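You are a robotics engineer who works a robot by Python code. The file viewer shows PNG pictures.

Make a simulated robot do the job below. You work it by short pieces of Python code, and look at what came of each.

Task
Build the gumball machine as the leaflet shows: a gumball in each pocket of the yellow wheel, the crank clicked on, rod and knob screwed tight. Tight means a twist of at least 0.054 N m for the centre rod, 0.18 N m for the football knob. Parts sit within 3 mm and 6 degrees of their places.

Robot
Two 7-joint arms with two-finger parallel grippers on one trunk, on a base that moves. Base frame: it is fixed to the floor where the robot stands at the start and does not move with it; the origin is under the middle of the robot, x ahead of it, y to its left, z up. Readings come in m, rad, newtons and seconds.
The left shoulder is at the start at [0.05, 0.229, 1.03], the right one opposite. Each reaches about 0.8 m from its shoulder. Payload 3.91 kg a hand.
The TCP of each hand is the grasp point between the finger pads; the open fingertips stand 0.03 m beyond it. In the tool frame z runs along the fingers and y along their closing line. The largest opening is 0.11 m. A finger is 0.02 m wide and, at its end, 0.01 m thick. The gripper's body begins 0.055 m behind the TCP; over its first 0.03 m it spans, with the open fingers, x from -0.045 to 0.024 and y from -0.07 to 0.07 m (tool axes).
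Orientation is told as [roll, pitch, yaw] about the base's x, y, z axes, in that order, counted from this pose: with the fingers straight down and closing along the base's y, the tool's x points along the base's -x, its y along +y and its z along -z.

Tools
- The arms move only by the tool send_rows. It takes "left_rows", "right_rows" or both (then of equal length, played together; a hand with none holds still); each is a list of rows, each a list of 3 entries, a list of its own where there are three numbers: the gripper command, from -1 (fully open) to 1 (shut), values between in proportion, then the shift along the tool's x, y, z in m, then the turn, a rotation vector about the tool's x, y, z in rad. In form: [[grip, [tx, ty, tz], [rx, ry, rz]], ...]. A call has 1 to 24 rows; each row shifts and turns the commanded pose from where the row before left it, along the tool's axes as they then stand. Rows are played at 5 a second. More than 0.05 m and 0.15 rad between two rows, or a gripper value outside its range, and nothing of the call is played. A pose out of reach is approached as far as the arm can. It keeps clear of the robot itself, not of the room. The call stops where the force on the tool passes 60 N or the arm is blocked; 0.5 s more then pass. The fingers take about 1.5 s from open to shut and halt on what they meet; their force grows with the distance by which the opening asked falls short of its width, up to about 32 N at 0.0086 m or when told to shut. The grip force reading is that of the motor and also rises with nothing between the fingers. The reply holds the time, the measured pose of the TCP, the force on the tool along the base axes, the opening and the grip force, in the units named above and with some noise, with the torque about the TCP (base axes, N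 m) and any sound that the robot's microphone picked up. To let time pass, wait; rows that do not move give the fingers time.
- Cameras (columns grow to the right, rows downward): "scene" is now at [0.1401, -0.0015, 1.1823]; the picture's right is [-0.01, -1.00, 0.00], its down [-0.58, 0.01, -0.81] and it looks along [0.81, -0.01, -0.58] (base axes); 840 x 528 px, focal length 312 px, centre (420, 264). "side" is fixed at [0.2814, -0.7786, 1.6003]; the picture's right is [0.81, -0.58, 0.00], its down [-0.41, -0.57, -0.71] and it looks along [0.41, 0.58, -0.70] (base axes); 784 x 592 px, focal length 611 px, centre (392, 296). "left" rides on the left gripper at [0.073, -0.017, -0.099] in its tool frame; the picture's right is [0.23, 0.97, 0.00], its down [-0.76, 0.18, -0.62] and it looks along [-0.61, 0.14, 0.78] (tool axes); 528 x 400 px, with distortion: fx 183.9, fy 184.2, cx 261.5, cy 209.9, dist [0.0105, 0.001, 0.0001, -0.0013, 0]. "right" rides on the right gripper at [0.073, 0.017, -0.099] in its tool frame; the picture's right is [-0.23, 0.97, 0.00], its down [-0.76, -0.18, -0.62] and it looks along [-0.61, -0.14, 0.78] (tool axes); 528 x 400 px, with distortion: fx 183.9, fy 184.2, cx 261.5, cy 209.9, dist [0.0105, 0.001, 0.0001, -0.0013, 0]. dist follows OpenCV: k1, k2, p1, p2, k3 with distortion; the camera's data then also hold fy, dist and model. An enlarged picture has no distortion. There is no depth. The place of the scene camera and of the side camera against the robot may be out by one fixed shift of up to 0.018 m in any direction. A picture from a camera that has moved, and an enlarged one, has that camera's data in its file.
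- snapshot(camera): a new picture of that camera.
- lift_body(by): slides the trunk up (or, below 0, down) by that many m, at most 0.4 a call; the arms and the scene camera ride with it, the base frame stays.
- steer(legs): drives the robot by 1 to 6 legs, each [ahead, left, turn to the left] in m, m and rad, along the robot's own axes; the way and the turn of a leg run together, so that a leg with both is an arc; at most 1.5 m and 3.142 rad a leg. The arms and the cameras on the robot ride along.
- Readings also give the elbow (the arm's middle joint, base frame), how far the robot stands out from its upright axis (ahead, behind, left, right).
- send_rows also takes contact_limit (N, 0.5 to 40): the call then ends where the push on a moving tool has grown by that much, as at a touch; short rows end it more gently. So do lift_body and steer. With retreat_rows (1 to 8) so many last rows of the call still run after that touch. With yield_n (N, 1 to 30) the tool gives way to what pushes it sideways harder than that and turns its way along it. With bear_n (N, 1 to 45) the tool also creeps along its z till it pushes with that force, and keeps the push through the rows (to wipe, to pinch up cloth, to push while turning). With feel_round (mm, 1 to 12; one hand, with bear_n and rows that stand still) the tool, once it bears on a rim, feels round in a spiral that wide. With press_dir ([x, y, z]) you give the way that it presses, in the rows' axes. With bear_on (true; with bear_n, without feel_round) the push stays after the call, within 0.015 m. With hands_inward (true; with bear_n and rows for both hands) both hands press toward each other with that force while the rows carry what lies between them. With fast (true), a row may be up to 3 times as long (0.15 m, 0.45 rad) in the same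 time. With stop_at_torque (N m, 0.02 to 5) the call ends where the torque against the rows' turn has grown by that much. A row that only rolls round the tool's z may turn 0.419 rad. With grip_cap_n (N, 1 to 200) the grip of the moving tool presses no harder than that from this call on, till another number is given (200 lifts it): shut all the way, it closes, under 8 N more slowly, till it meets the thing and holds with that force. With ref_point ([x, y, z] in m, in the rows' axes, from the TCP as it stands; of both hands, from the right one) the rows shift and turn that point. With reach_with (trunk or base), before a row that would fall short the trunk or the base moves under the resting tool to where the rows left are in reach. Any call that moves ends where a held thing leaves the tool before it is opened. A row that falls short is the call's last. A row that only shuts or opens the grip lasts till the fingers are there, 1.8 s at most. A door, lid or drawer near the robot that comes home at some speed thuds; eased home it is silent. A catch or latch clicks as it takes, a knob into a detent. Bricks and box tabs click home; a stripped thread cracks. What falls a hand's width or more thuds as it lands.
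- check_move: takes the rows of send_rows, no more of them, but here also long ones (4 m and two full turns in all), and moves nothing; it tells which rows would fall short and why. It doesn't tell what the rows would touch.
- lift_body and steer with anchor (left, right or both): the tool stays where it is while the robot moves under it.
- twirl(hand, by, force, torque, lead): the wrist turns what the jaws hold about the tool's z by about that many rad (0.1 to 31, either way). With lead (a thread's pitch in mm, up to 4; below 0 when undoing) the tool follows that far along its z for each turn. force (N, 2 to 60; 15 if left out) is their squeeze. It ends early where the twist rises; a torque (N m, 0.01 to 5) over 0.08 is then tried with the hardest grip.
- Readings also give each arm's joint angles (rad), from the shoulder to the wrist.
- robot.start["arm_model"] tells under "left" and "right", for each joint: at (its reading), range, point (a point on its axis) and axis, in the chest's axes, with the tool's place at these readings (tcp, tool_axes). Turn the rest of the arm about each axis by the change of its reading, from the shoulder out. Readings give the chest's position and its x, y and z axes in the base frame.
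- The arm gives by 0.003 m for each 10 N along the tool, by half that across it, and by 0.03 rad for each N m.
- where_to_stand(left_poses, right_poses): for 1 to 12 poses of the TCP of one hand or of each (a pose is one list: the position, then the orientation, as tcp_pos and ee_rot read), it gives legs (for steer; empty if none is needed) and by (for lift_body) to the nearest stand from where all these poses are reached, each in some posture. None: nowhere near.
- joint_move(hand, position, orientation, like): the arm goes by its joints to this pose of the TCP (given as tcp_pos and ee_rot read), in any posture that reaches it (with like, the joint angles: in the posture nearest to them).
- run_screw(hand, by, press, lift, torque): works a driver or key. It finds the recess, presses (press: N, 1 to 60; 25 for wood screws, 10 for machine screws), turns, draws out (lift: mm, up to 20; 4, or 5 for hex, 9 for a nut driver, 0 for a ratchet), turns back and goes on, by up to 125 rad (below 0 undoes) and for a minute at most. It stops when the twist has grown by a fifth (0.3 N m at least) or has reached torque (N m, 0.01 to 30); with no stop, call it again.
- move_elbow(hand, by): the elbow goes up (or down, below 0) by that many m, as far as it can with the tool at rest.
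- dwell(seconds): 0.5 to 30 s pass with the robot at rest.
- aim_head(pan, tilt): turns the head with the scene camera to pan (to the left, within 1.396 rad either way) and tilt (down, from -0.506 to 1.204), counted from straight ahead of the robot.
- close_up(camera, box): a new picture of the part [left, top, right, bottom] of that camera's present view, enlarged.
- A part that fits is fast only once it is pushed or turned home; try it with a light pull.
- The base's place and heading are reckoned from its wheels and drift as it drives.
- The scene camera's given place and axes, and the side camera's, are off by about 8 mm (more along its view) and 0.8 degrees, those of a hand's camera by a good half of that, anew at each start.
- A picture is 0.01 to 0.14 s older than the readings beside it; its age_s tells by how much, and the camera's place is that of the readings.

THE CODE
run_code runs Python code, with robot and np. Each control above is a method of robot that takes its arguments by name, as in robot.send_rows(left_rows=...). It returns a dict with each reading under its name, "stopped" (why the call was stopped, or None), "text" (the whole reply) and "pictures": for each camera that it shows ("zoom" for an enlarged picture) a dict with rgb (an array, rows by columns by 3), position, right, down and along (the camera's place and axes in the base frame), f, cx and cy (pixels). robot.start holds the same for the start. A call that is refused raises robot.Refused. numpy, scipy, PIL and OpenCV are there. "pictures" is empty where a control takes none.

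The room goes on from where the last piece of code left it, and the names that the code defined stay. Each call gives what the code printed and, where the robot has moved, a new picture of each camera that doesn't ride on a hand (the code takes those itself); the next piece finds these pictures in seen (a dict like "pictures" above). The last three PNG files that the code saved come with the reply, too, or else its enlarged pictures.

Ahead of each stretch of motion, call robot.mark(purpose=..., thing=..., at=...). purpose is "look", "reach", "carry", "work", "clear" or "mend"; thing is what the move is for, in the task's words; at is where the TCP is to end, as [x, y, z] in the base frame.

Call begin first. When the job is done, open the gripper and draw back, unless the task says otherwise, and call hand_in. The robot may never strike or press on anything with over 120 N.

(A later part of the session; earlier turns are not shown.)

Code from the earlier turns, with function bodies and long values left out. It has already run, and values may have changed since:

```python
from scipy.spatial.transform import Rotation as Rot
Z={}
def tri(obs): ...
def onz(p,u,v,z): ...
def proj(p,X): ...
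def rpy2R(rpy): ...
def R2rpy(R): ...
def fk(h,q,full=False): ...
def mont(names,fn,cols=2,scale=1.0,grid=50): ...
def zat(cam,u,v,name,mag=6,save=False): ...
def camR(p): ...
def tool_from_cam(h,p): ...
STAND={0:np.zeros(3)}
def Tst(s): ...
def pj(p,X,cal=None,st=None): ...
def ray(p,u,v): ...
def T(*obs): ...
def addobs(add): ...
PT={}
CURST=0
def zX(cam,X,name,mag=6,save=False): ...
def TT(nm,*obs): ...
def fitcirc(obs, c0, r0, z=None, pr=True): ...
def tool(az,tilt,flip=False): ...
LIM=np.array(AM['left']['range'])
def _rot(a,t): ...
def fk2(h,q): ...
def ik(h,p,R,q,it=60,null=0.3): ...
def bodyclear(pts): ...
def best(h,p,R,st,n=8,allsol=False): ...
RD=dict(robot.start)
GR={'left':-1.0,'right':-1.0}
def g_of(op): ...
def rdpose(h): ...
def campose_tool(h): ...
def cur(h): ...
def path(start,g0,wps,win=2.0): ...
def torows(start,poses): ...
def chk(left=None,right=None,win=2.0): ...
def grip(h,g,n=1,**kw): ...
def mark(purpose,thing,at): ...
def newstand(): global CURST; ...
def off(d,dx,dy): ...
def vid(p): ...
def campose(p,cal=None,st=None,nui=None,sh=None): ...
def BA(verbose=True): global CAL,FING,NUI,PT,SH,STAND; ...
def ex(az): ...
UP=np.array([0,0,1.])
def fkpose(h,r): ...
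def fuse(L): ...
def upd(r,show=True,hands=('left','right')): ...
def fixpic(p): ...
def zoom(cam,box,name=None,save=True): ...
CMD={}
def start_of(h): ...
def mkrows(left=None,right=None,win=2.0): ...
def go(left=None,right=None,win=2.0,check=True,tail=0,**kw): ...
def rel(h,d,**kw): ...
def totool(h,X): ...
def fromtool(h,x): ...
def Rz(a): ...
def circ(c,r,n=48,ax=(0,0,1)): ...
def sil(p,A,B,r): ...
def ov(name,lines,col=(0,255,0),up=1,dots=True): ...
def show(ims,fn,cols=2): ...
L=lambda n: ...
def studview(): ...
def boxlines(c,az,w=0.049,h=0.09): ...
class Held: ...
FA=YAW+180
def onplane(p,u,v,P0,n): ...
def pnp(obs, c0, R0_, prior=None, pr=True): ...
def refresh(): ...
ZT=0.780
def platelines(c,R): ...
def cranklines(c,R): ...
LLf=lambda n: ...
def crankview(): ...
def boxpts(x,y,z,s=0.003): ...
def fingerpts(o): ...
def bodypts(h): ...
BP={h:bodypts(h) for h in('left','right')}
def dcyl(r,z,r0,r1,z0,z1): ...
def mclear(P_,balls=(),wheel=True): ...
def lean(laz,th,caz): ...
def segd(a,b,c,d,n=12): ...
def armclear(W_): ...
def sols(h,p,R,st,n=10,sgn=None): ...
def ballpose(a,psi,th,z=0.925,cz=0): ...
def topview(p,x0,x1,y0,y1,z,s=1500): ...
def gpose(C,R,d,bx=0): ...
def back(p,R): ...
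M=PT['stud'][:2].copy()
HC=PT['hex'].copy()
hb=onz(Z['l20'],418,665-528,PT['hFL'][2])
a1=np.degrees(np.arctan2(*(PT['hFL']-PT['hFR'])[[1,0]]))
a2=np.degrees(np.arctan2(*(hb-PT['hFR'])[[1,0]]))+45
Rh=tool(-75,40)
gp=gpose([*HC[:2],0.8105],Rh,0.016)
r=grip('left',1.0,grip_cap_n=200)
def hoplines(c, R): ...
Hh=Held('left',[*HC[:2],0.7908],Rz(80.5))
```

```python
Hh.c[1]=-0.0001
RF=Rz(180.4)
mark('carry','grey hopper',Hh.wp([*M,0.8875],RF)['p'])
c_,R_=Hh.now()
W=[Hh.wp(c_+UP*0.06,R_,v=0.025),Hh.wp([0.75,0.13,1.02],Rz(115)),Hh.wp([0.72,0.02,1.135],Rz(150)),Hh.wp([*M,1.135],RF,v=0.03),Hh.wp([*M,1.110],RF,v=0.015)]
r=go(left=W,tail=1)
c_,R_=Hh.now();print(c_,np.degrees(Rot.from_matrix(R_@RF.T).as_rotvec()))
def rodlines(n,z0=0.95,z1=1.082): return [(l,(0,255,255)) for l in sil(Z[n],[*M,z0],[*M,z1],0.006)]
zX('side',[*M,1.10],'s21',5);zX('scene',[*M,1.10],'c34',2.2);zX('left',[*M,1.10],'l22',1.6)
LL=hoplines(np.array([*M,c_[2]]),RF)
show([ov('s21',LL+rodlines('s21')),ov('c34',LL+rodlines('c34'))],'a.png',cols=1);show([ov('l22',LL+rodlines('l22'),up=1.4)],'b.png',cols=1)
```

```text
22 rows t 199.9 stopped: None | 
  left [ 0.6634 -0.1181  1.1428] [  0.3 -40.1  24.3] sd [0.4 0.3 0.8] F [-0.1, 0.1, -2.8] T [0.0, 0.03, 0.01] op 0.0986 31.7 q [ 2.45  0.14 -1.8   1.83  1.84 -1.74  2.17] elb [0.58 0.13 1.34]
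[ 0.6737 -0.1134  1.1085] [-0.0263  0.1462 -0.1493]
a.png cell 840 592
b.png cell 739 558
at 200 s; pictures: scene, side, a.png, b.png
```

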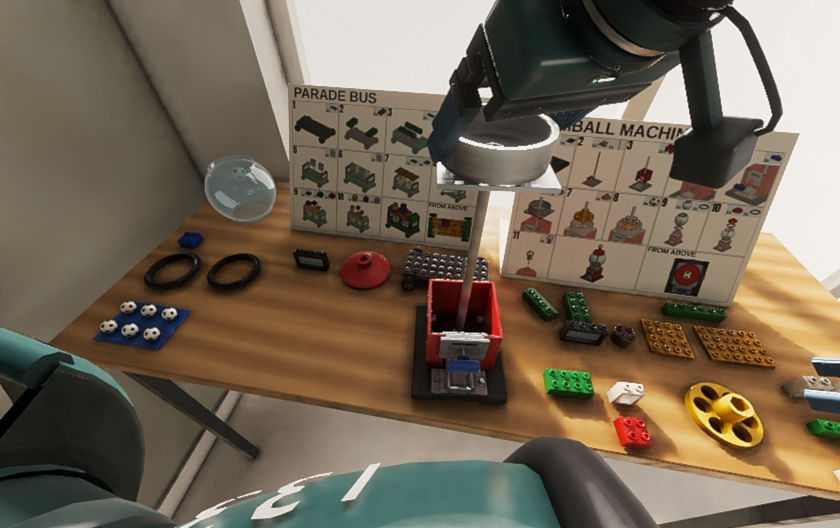

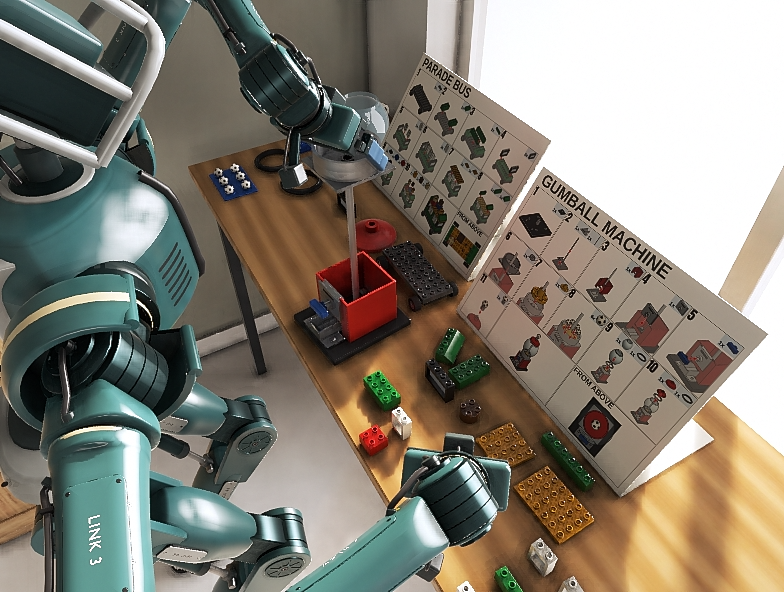

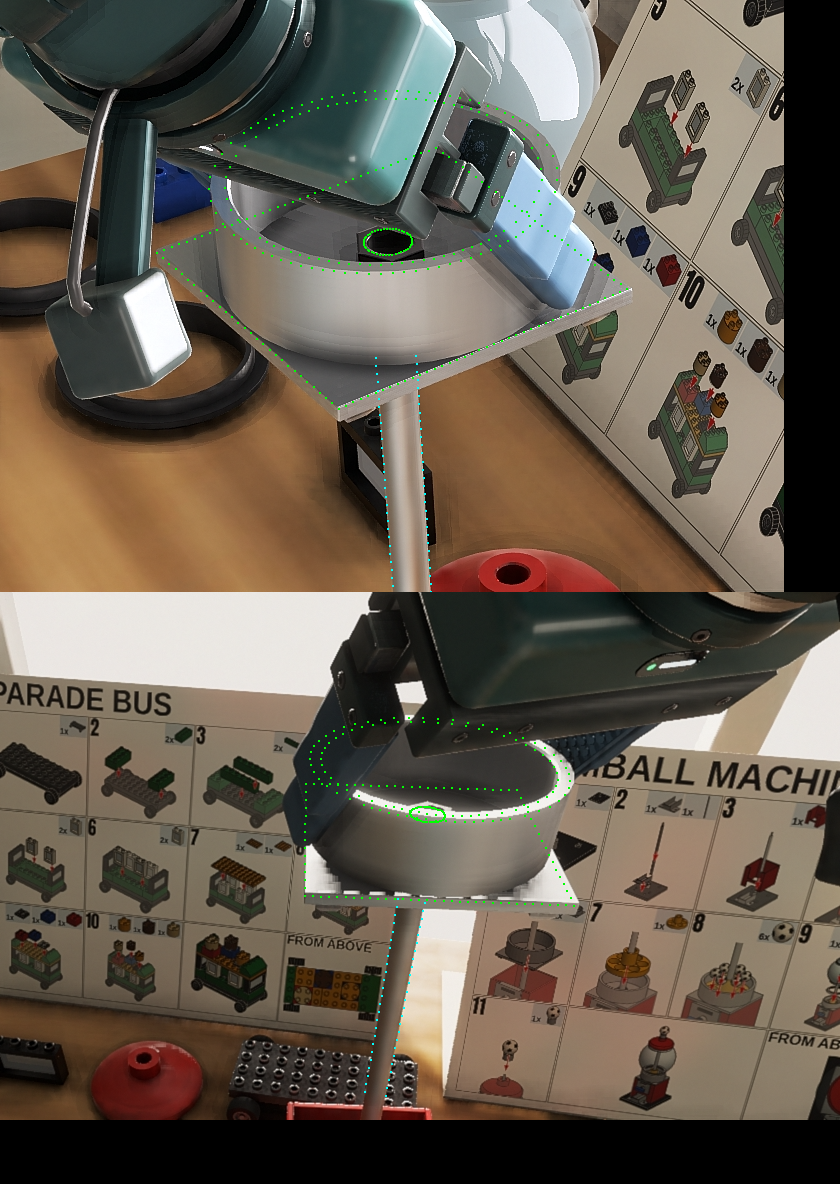

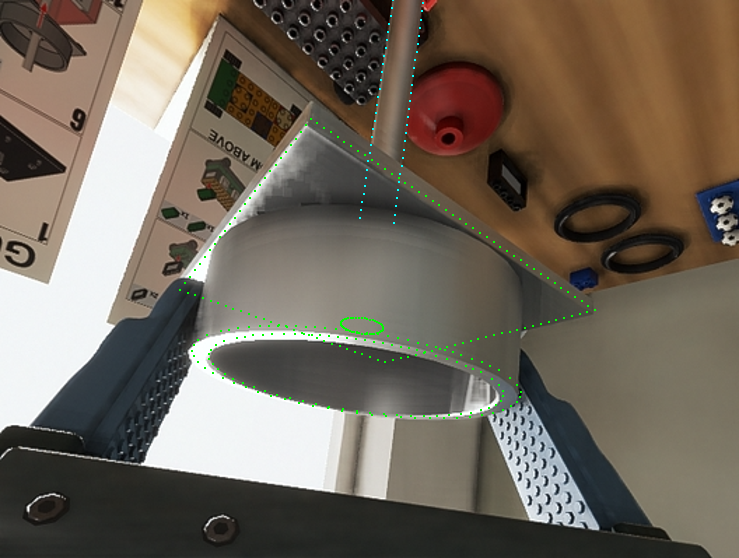

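```python
dz=0.9015-c_[2]
r=go(left=[rel('left',[0,0,-0.035],v=0.005),rel('left',[0,0,dz],v=0.015)],win=1,contact_limit=6)
c_,R_=Hh.now();print(c_,np.degrees(Rot.from_matrix(R_@RF.T).as_rotvec()))
zX('side',[*M,0.89],'s21',6);zX('scene',[*M,0.89],'c34',3.5);zX('left',[*M,0.89],'l22',1.6)
LL=hoplines(np.array([*M,c_[2]]),RF)[:3]+[(l,(0,255,255)) for l in boxlines(np.array([*M,0.8835]),FA,w=0.0495,h=0.0905)]
show([ov('s21',LL),ov('c34',LL)],'a.png',cols=1);show([ov('l22',LL,up=1.4)],'b.png',cols=1)
```

```text
20 rows t 208.7 stopped: None | 
  left [ 0.6637 -0.1175  0.9362] [  0.4 -40.   24.2] sd [0.5 0.4 0.4] F [0.9, 0.1, -2.8] T [0.03, 0.05, 0.01] op 0.0986 32.0 q [ 2.13 -0.04 -2.1   2.    1.52 -1.47  2.6 ] elb [0.63 0.06 1.27]
[ 0.6739 -0.1127  0.9019] [ 0.0121  0.2029 -0.2409]
a.png cell 840 592
b.png cell 739 558
at 209 s; pictures: scene, side, a.png, b.png
```

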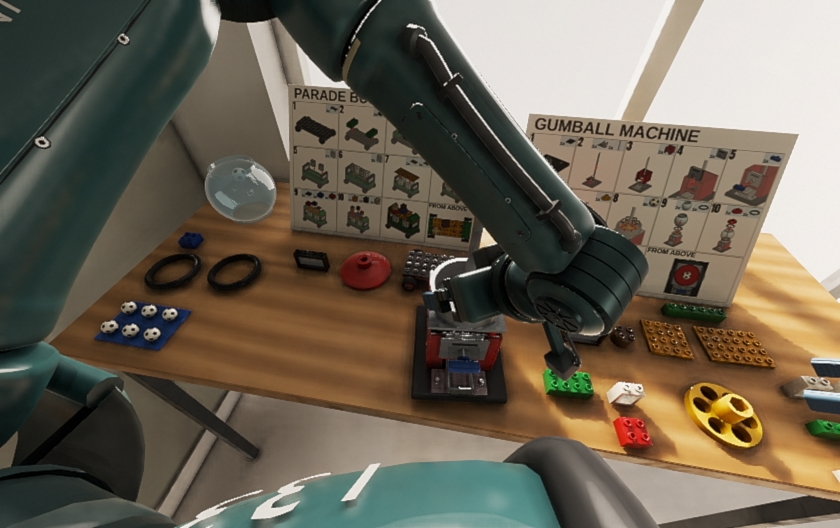

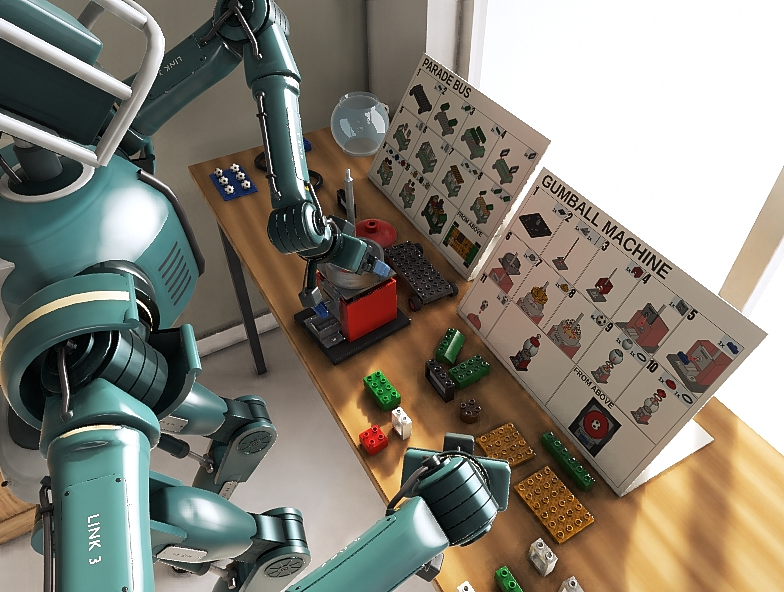

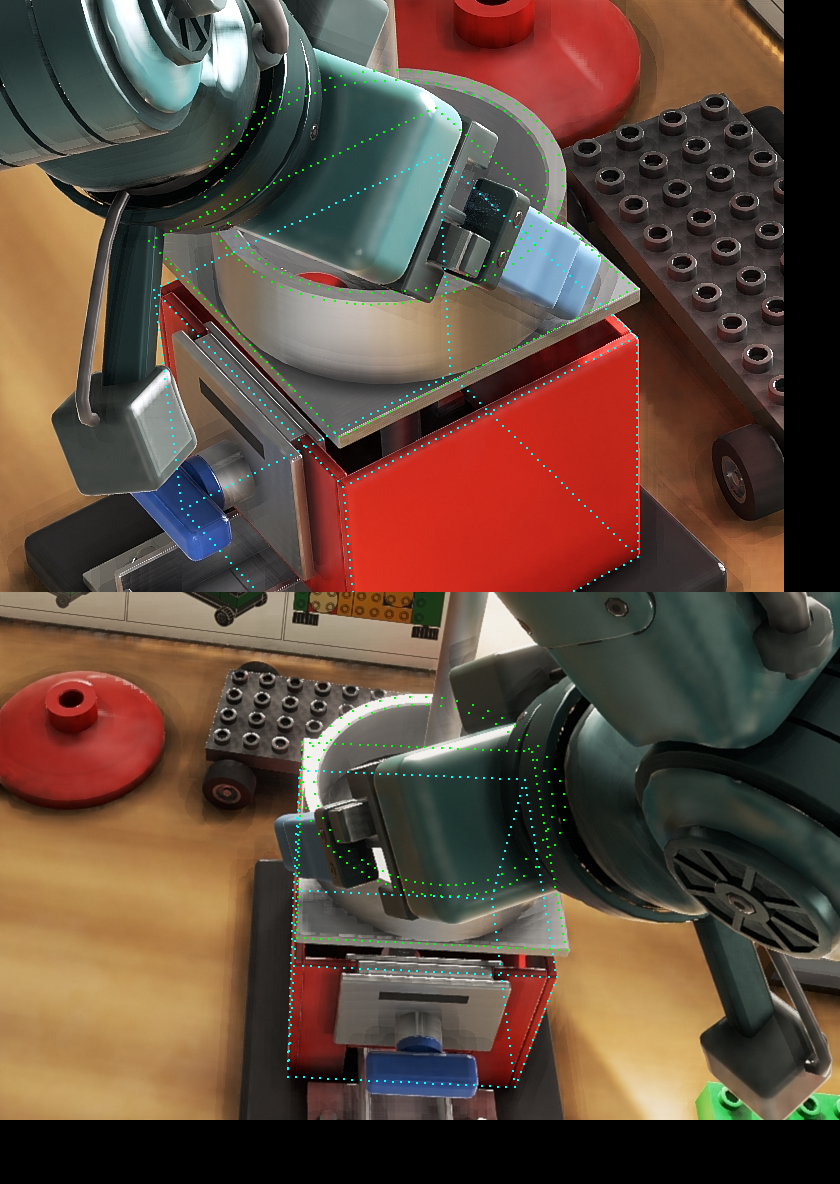

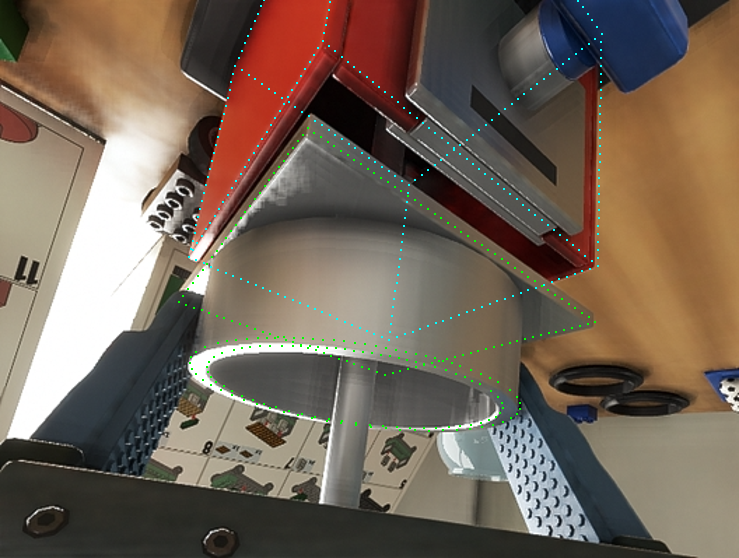

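```python
r=go(left=[rel('left',[-0.0005,0,-0.004],v=0.003),rel('left',[-0.0005,0,-0.018],v=0.003)],win=1,contact_limit=7)
c_,R_=Hh.now();print(c_,np.degrees(Rot.from_matrix(R_@RF.T).as_rotvec()))
zX('side',[*M,0.88],'s21',6);zX('left',[*M,0.885],'l22',1.6)
LL=hoplines(np.array([*M,0.8875]),RF)[:3]
show([ov('s21',LL),ov('l22',LL,up=1.4)],'a.png',cols=1)
```

```text
8 rows t 211.1 stopped: stopped in row 8 (left hand): the force on the tool changed by as much as was asked; the commanded pose now lies on the row's line, as far along as the tool got | stopped in row 8 (left hand): the force on the tool changed by as much as was asked; the commanded pose now lies on the row's line, as far along as the tool got
  left [ 0.6622 -0.117   0.9211] [  0.4 -40.3  24.2] sd [0.4 0.5 0.6] F [0.3, -0.1, 0.0] T [0.02, -0.14, -0.05] op 0.0986 31.6 q [ 2.09 -0.06 -2.13  2.    1.49 -1.46  2.63] elb [0.63 0.05 1.25]
[ 0.6726 -0.1122  0.8869] [ 0.0773 -0.0464 -0.2153]
a.png cell 784 592
at 211 s; pictures: scene, side, a.png
```

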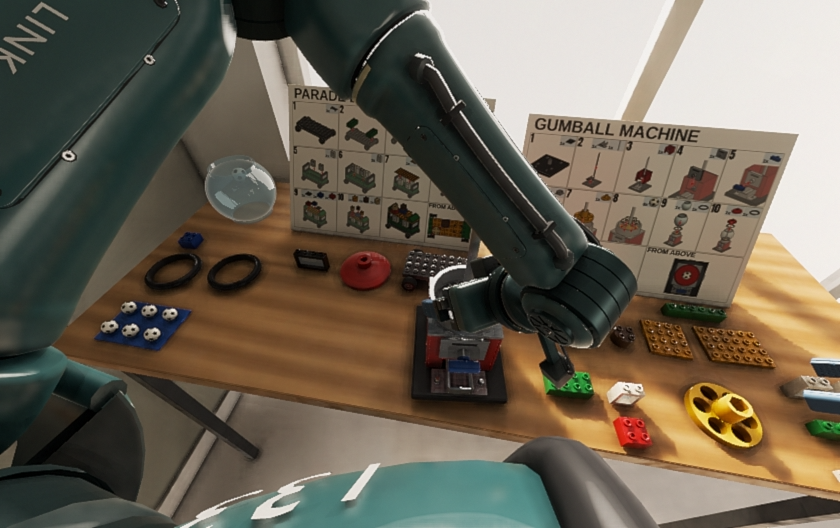

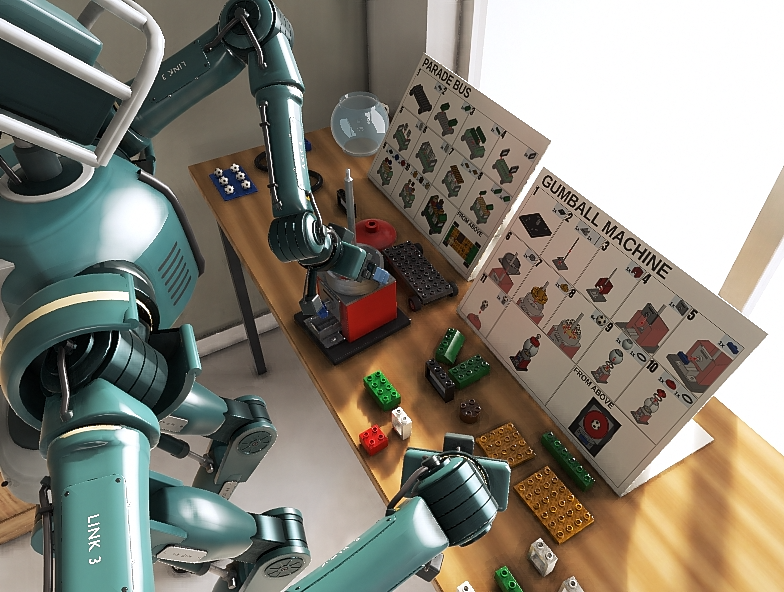

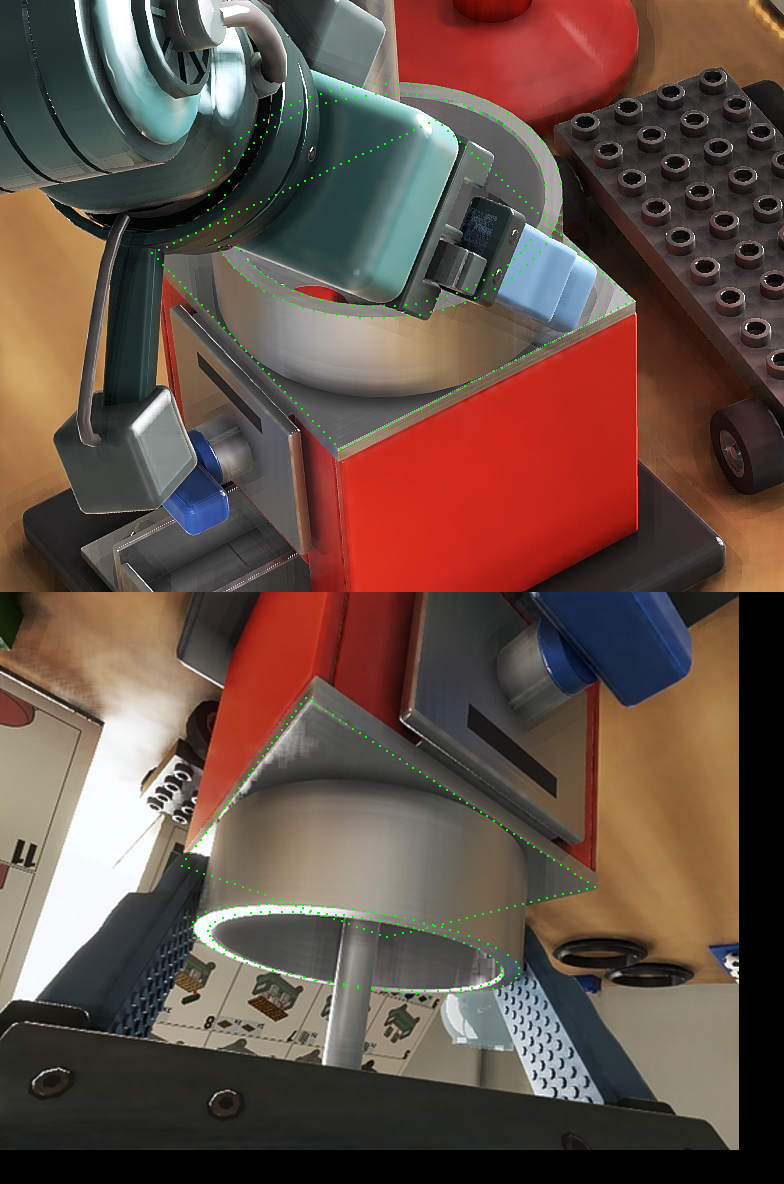

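```python
def chest():
    A,t=Tst(STAND[CURST]);return A@np.array(RD['chest position'])+t,A@np.array(RD['chest axes']).T
def verify(h,wps,win=2.0,wheel=True,balls=(),pr=True,start=None,q=None,g0=None,null=0.05):
    s=start or start_of(h);P_=path(s,GR[h] if g0 is None else g0,wps,win);o,A=chest();q=np.array(RD[h+'_joint angles']) if q is None else q.copy();out=[]
    for p,R,g in P_:
        q,e,pts=ik(h,A.T@(p-o),A.T@R,q,14,null=null);W_=pts@A.T+o
        op=max(0.055*(1-g),0.0205 if g>0.7 else 0)
        B_=p+BP[h]@R.T;F_=p+fingerpts(op)@R.T
        out.append([e*1000,min((q-LIM[:,0]).min(),(LIM[:,1]-q).min()),armclear(W_)*1000,mclear(B_,balls,wheel)*1000,mclear(F_,balls,wheel)*1000,min(B_[:,2].min(),9),*W_[3]])
    out=np.array(out)
    if pr: print(h,len(P_),'rows: ikerr %.1f margin %.2f(row %d) arm %.0f(row %d) body %.0f(row %d) fing %.1f(row %d) bodyz %.3f elbow ymax %.2f zmin %.2f'%(out[:,0].max(),out[:,1].min(),out[:,1].argmin(),out[:,2].min(),out[:,2].argmin(),out[:,3].min(),out[:,3].argmin(),out[:,4].min(),out[:,4].argmin(),out[:,5].min(),out[:,7].max(),out[:,8].min()),'q',q.round(2))
    return out,q,P_[-1]
b1,b3,b4,b6=[PT[k] for k in('ball1','ball3','ball4','ball6')];BALL={1:b1,2:(b1+b3)/2,3:b3,4:b4,5:(b4+b6)/2,6:b6}
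mark('clear','grey hopper',cur('left')[0]-cur('left')[1][:,2]*0.06)
r=grip('left',-1.0)
pL,RL=cur('left')
Rb=tool(-120,0);gb=gpose(BALL[3],Rb,0.0255,0.003)
WL=[dict(p=pL-RL[:,2]*0.055,v=0.025),dict(p=[0.60,-0.115,0.99],R=tool(10,32),g=g_of(0.04)),dict(p=[0.635,-0.01,0.99],R=tool(-25,18),g=g_of(0.028)),dict(p=[0.68,0.18,0.96],R=tool(-70,5)),dict(p=gb+UP*0.075,R=Rb)]
verify('left',WL,wheel=False)
WC=PT['wheelhub'].copy();Rw=tool(45,40);gw=gpose([*WC[:2],0.8105],Rw,0.02)
WR=[dict(p=gw-Rw[:,2]*0.03+UP*0.012,R=Rw,v=0.015)]
_=verify('right',WR)
```

```text
t 212.2 stopped: None | left_mean force: [-0.12, 0.11, -0.03] | right_mean force: [-0.12, -0.13, -0.12]
  left [ 0.6622 -0.117   0.9212] [  0.4 -40.3  24.3] sd [0.4 0.5 0.6] F [-0.1, -0.4, -0.7] T [0.01, -0.02, 0.01] op 0.1102 0.0 q [ 2.09 -0.06 -2.13  2.    1.49 -1.46  2.63] elb [0.63 0.05 1.26]
left 24 rows: ikerr 0.0 margin 0.07(row 10) arm 50(row 0) body 22(row 0) fing 5.0(row 0) bodyz 0.938 elbow ymax 0.46 zmin 1.07 q [ 1.86  1.96 -1.86  2.02  1.46 -1.61 -1.77]
right 7 rows: ikerr 0.0 margin 0.48(row 5) arm 378(row 0) body 353(row 4) fing 322.7(row 0) bodyz 0.873 elbow ymax -0.59 zmin 1.09 q [ 1.74  1.65 -2.08  1.94 -1.08  0.81  2.08]
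at 212 s; pictures: scene, side
```

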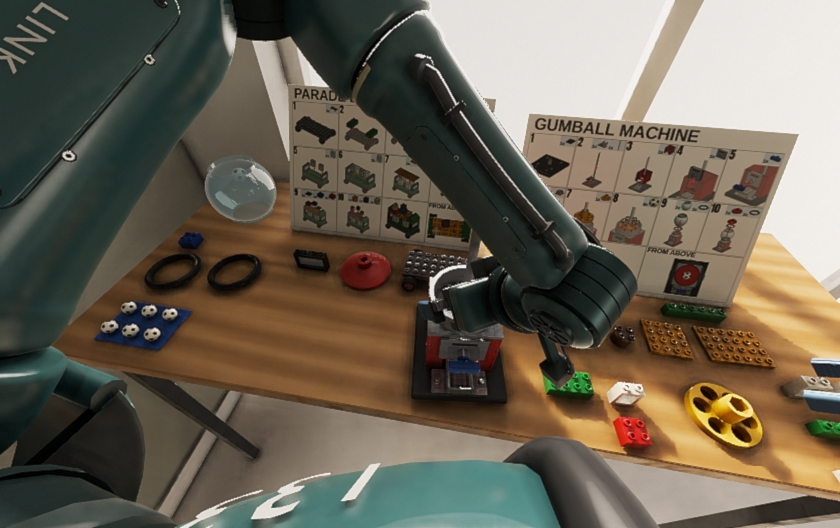

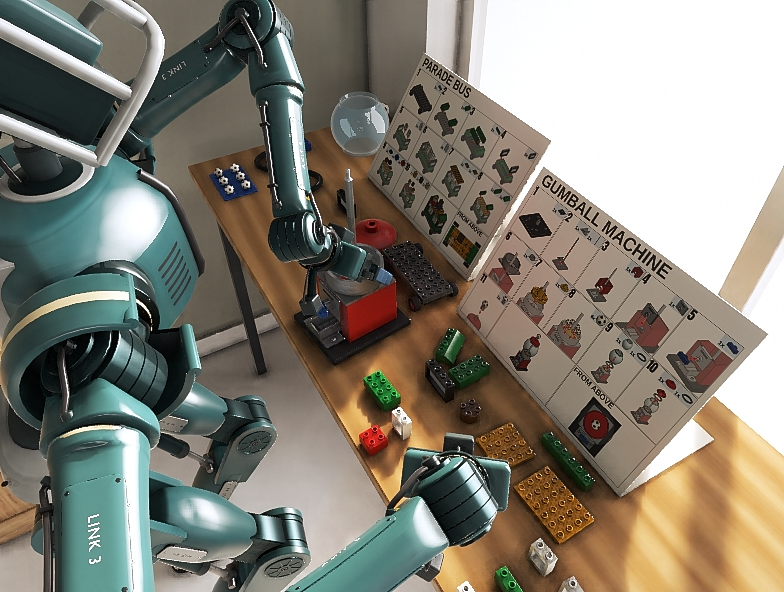

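```python
mark('reach','yellow wheel',gw)
r=go(left=WL,right=[dict(n=10)]+WR)
def wheellines(c,R):
    # c: centre of the underside; R x toward a pocket
    z=R[:,2];L=[circ(c+z*0.012,0.0425,ax=z),circ(c+z*0.0402,0.0152,ax=z)]
    L.append(np.array([c+z*0.0402+0.0118*(R@ex(a)) for a in range(0,361,60)]))
    return L+[circ(c+z*0.012+0.0276*(R@ex(a)),0.0113,24,ax=z) for a in range(0,360,60)]
wc=np.array([*WC[:2],ZT]);wa=11.8
zX('right',wc+UP*0.02,'r15',2.2);zX('scene',wc+UP*0.02,'c35',6)
show([ov('r15',wheellines(wc,Rz(wa)),up=1.4),ov('c35',wheellines(wc,Rz(wa)))],'a.png',cols=1)
zX('side',[*M,0.90],'s22',8);zX('scene',[*M,0.90],'c36',5)
LL=hoplines(np.array([*M,0.8872]),RF)+[np.array([[*M,0.8969]+0.0108*ex(a+0.4) for a in range(0,361,60)])]
show([ov('s22',LL),ov('c36',LL)],'b.png',cols=1)
```

```text
24 rows t 217.5 stopped: None | 
  left [0.6515 0.3808 0.895 ] [  -0.2   -0.1 -119.6] sd [0.5 0.3 0.4] F [0.4, 0.5, 0.5] T [0.0, 0.01, 0.0] op 0.0283 0.1 q [ 2.11  2.   -2.01  2.02  1.4  -1.72 -1.78] elb [0.36 0.45 1.05]
  right [ 0.5585 -0.5081  0.8599] [ -0.3 -39.8  45.1] sd [0.1 0.4 0.1] F [-0.1, 0.4, 0.3] T [0.01, 0.01, 0.0] op 0.0464 0.0 q [ 1.84  1.66 -2.16  1.95 -1.1   0.82  2.1 ] elb [ 0.18 -0.59  1.1 ]
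a.png cell 840 558
b.png cell 840 592
at 217 s; pictures: scene, side, a.png, b.png
```

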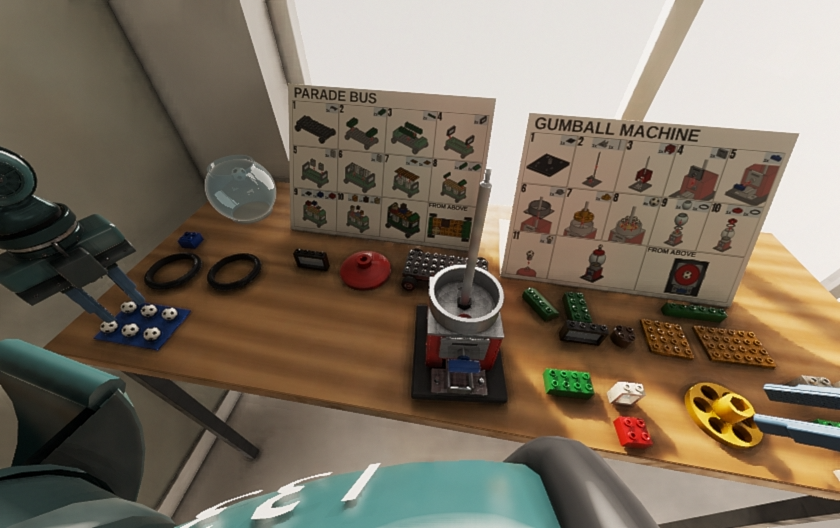

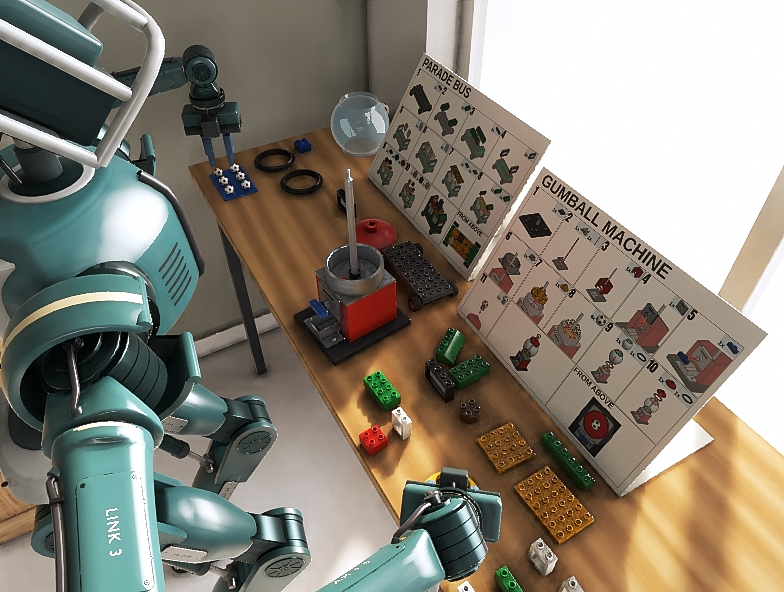

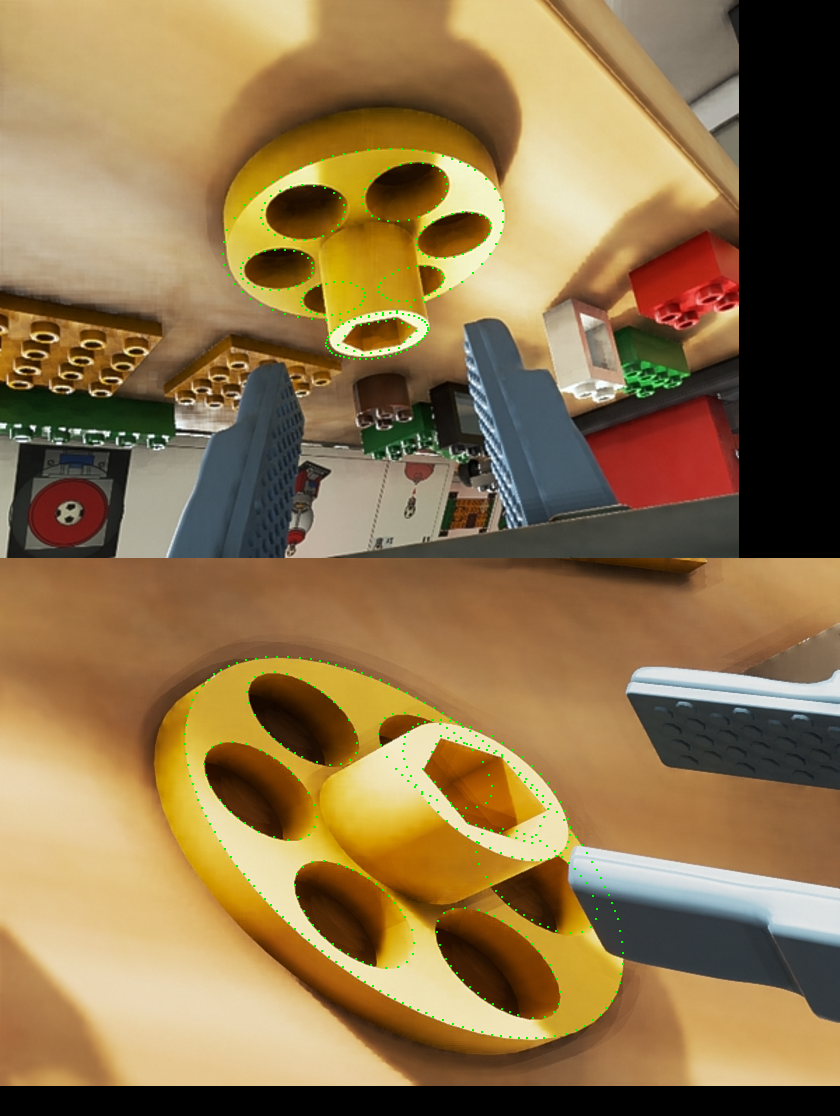

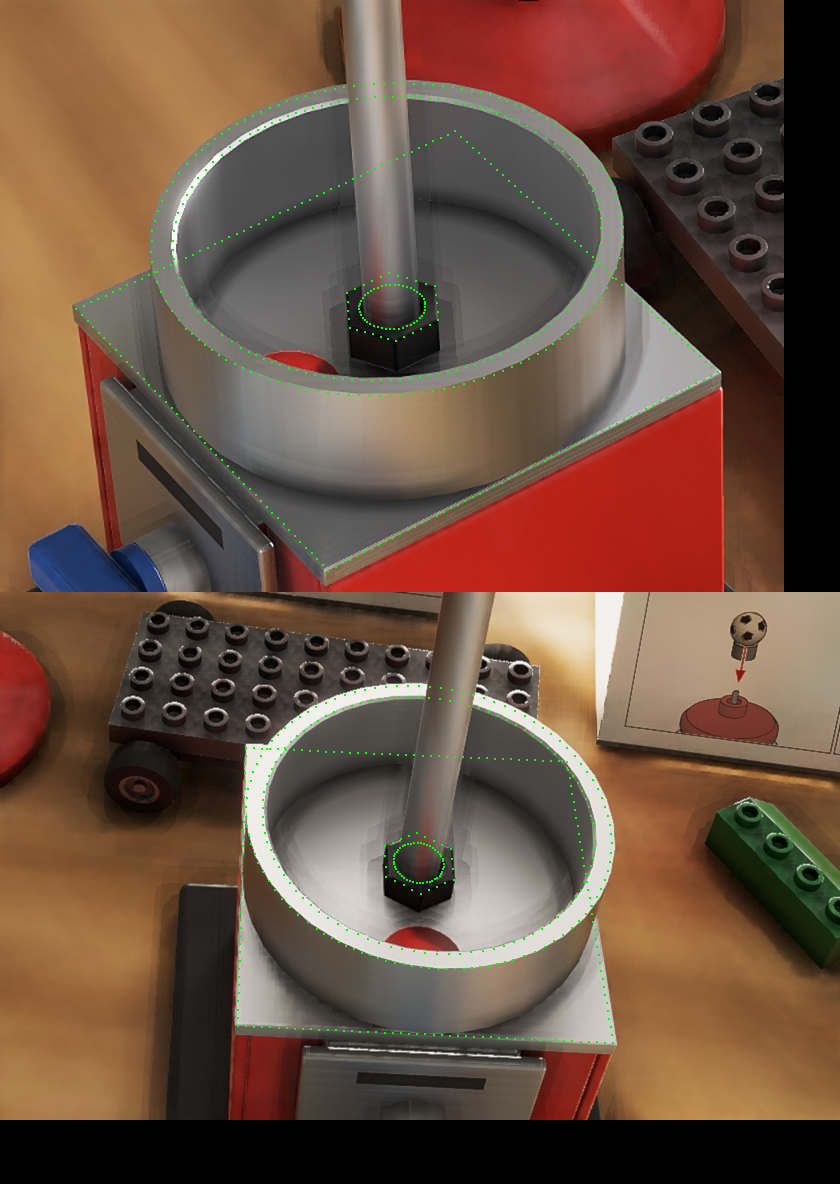

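```python
d=gw-cur('right')[0]
r=go(right=[rel('right',d,v=0.014,g=g_of(0.042))],win=1.5,tail=1)
print(totool('right',[*WC[:2],0.8105]),'low',fromtool('right',[0.01,0,0.03]))
r=grip('right',1.0,grip_cap_n=200)
Wh=Held('right',wc,Rz(wa));print(Wh.c);Wh.c[1]=0
zX('right',wc+UP*0.02,'r15',2.5);zX('scene',wc+UP*0.02,'c35',6)
show([ov('r15',wheellines(*Wh.now()),up=1.4),ov('c35',wheellines(*Wh.now()))],'a.png',cols=1)
```

```text
6 rows t 218.9 stopped: None | 
  right [ 0.5723 -0.4952  0.8261] [  0.1 -40.1  44.8] sd [0.2 0.3 0.2] F [0.3, 0.5, -0.4] T [0.03, 0.01, -0.01] op 0.0424 0.1 q [ 1.76  1.55 -2.22  1.91 -1.05  0.66  2.05] elb [ 0.21 -0.6   1.1 ]
[0.0003 0.0008 0.0201] low [ 0.5805 -0.4869  0.7967]
t 219.7 stopped: None | left_mean force: [-0.03, 0.09, 0.03] | right_mean force: [0.0, 0.29, -0.14]
  right [ 0.5723 -0.495   0.8259] [  0.1 -40.1  44.7] sd [0.2 0.4 0.2] F [0.3, 0.5, 0.2] T [0.0, -0.02, 0.04] op 0.0302 32.4 q [ 1.76  1.55 -2.22  1.91 -1.05  0.66  2.05] elb [ 0.21 -0.6   1.1 ]
[0.02   0.0007 0.0432]
a.png cell 840 558
at 220 s; pictures: scene, side, a.png
```

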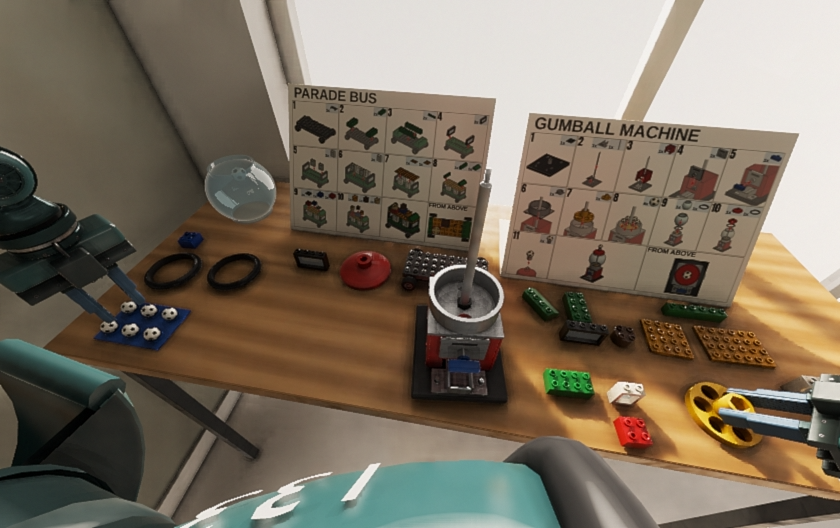

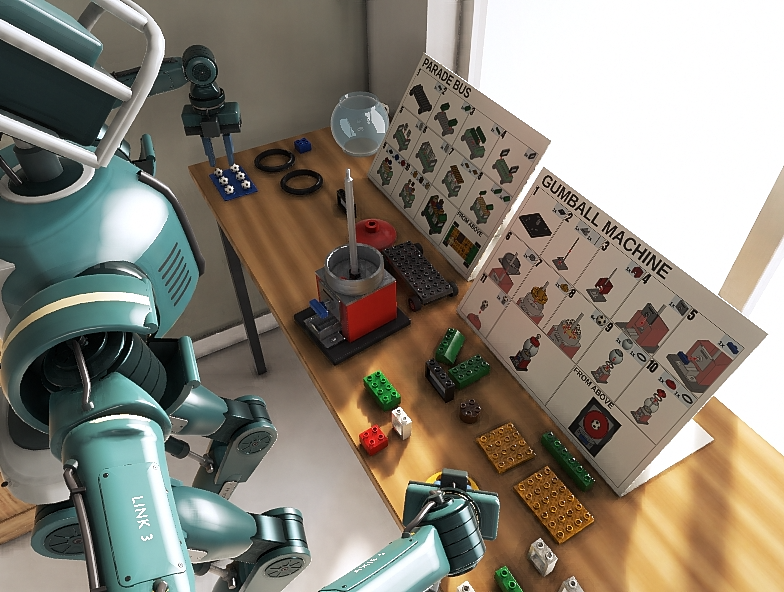

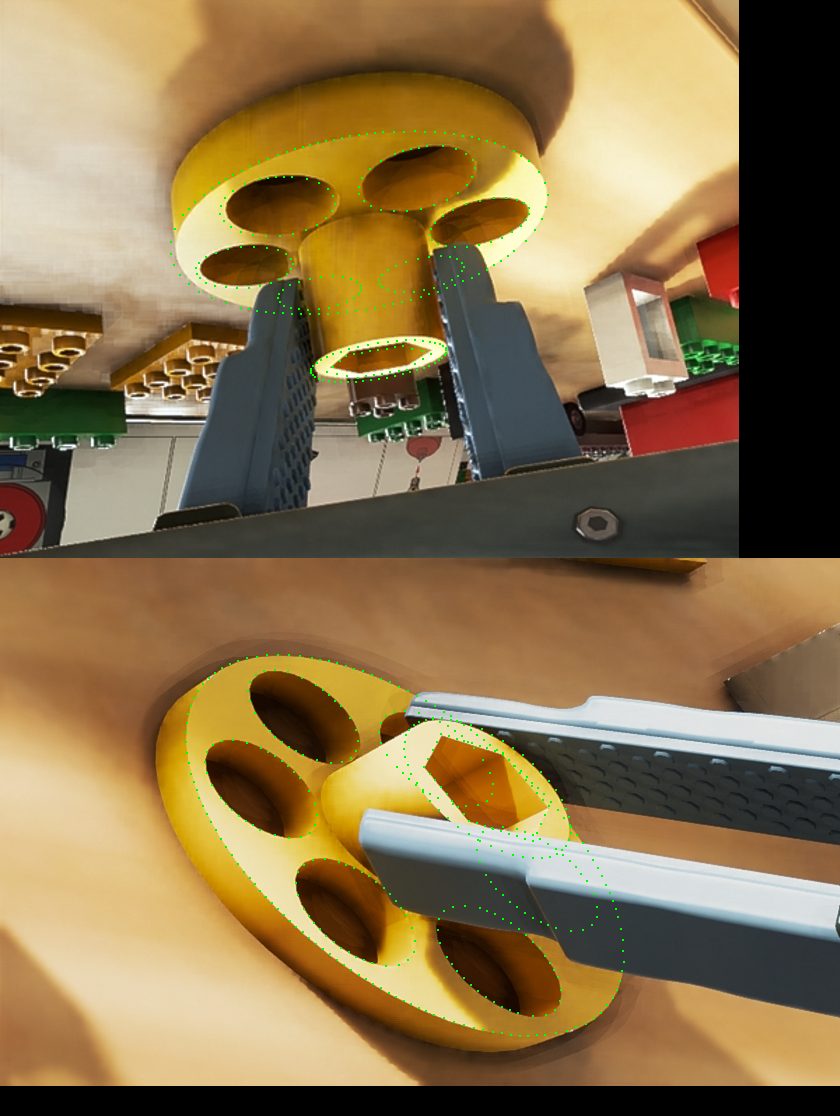

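```python
RW=Rz(60.4)
mark('carry','yellow wheel',Wh.wp([*M,0.8872],RW)['p'])
c_,R_=Wh.now()
W=[Wh.wp(c_+UP*0.06,R_,v=0.025),Wh.wp([0.62,-0.36,1.02],Rz(35)),Wh.wp([0.655,-0.22,1.125],Rz(52)),Wh.wp([*M,1.125],RW,v=0.03),Wh.wp([*M,1.085],RW,v=0.014)]
verify('right',W+[Wh.wp([*M,0.8872],RW)],wheel=False)
r=go(right=W)
c_,R_=Wh.now();print(c_)
if np.linalg.norm(c_[:2]-M)<0.003 and np.linalg.norm(RD['right_wrist_force'])<4:
    r=go(right=[Wh.wp([*M,0.925],RW,v=0.02)],tail=1)
c_,R_=Wh.now();print(c_,np.degrees(Rot.from_matrix(R_@RW.T).as_rotvec()))
zX('scene',c_,'c36',4.5);zX('right',c_,'r15',2.2)
LL=wheellines(np.array([*M,c_[2]]),RW)+[(l,(0,255,255)) for l in hoplines(np.array([*M,0.8872]),RF)[:3]]
show([ov('r15',LL,up=1.4),ov('c36',LL)],'a.png',cols=1)
```

```text
right 26 rows: ikerr 0.0 margin 0.38(row 0) arm 81(row 25) body 18(row 23) fing 4.2(row 20) bodyz 0.845 elbow ymax -0.47 zmin 1.10 q [ 1.71  0.48 -1.84  1.77 -0.95  0.82  2.26]
21 rows t 224.3 stopped: None | 
  right [ 0.6713 -0.1263  1.131 ] [  0.1 -40.   93.5] sd [0.2 0.5 0.6] F [0.3, 0.4, -1.3] T [0.0, 0.02, 0.01] op 0.0302 32.4 q [ 2.04  0.47 -1.65  1.64 -0.67  1.15  2.36] elb [ 0.48 -0.47  1.24]
[ 0.6705 -0.1138  1.0851]
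12 rows t 226.9 stopped: None | 
  right [ 0.6728 -0.1244  0.9726] [ -0.1 -39.9  93.7] sd [0.8 0.4 0.5] F [0.6, 0.2, 0.4] T [0.0, -0.01, 0.04] op 0.0302 32.2 q [ 1.8   0.48 -1.82  1.78 -0.88  0.86  2.28] elb [ 0.5  -0.48  1.17]
[ 0.6721 -0.112   0.9266] [-0.1139 -0.1895  0.2573]
a.png cell 840 558
at 227 s; pictures: scene, side, a.png
```

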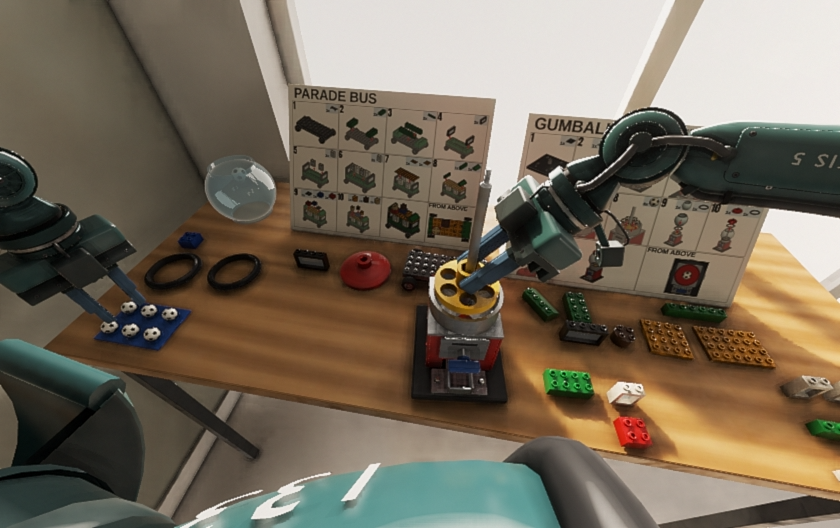

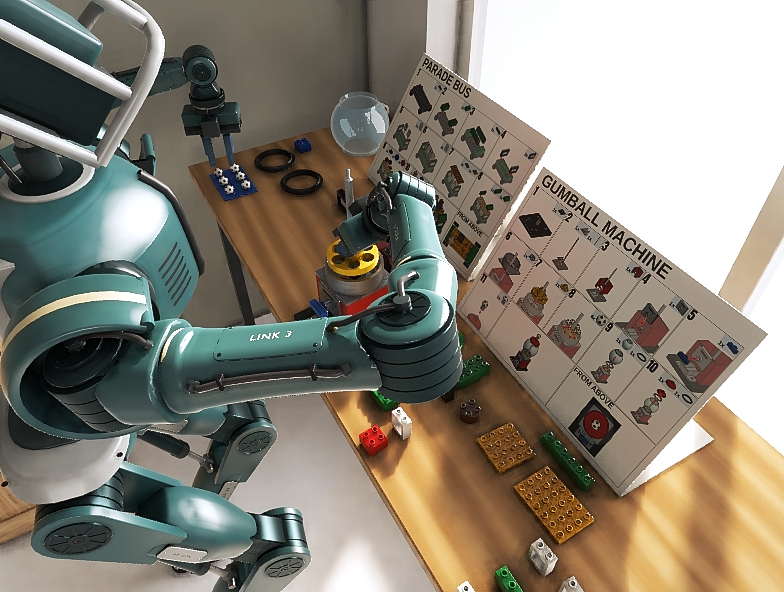

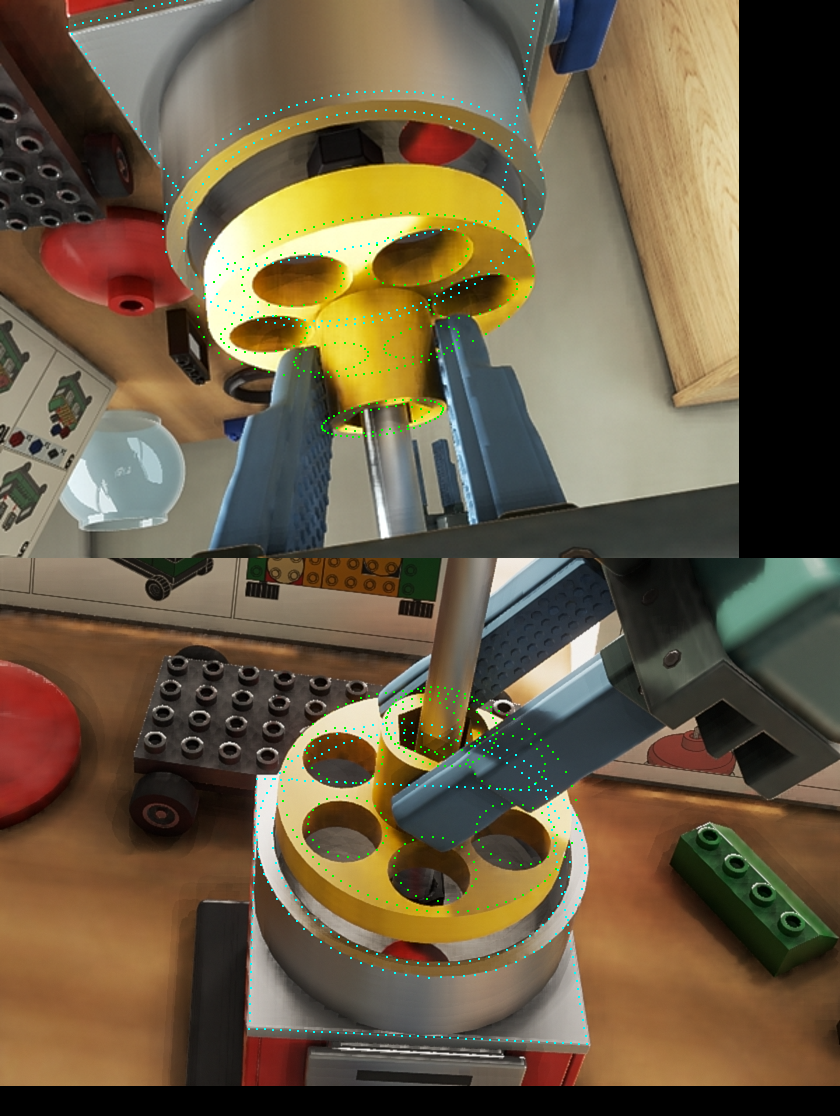

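```python
r=go(right=[rel('right',[0.0008,-0.001,-0.006],v=0.004),rel('right',[0.0008,-0.001,-0.022],v=0.005),rel('right',[0.0008,-0.001,-0.042],v=0.003)],win=1,contact_limit=4)
c_,R_=Wh.now();print(c_,np.degrees(Rot.from_matrix(R_@RW.T).as_rotvec()))
zX('scene',c_+UP*0.02,'c36',6);zX('right',c_+UP*0.02,'r15',2.5)
LL=wheellines(np.array([*M,0.8872]),RW)+[(l,(0,255,255)) for l in hoplines(np.array([*M,0.8872]),RF)[1:3]]
show([ov('r15',LL,up=1.4),ov('c36',LL)],'a.png',cols=1)
```

```text
13 rows t 229.9 stopped: stopped in row 13 (right hand): the force on the tool changed by as much as was asked; the commanded pose now lies on the row's line, as far along as the tool got | stopped in row 13 (right hand): the force on the tool changed by as much as was asked; the commanded pose now lies on the row's line, as far along as the tool got
  right [ 0.674  -0.1261  0.9356] [  0.  -40.   93.6] sd [0.6 0.4 0.5] F [-0.6, -0.4, 0.6] T [0.03, 0.03, 0.01] op 0.0302 31.7 q [ 1.73  0.48 -1.86  1.77 -0.93  0.81  2.25] elb [ 0.51 -0.48  1.15]
[ 0.6732 -0.1137  0.8896] [-0.0429 -0.0738  0.1603]
a.png cell 840 558
at 230 s; pictures: scene, side, a.png
```

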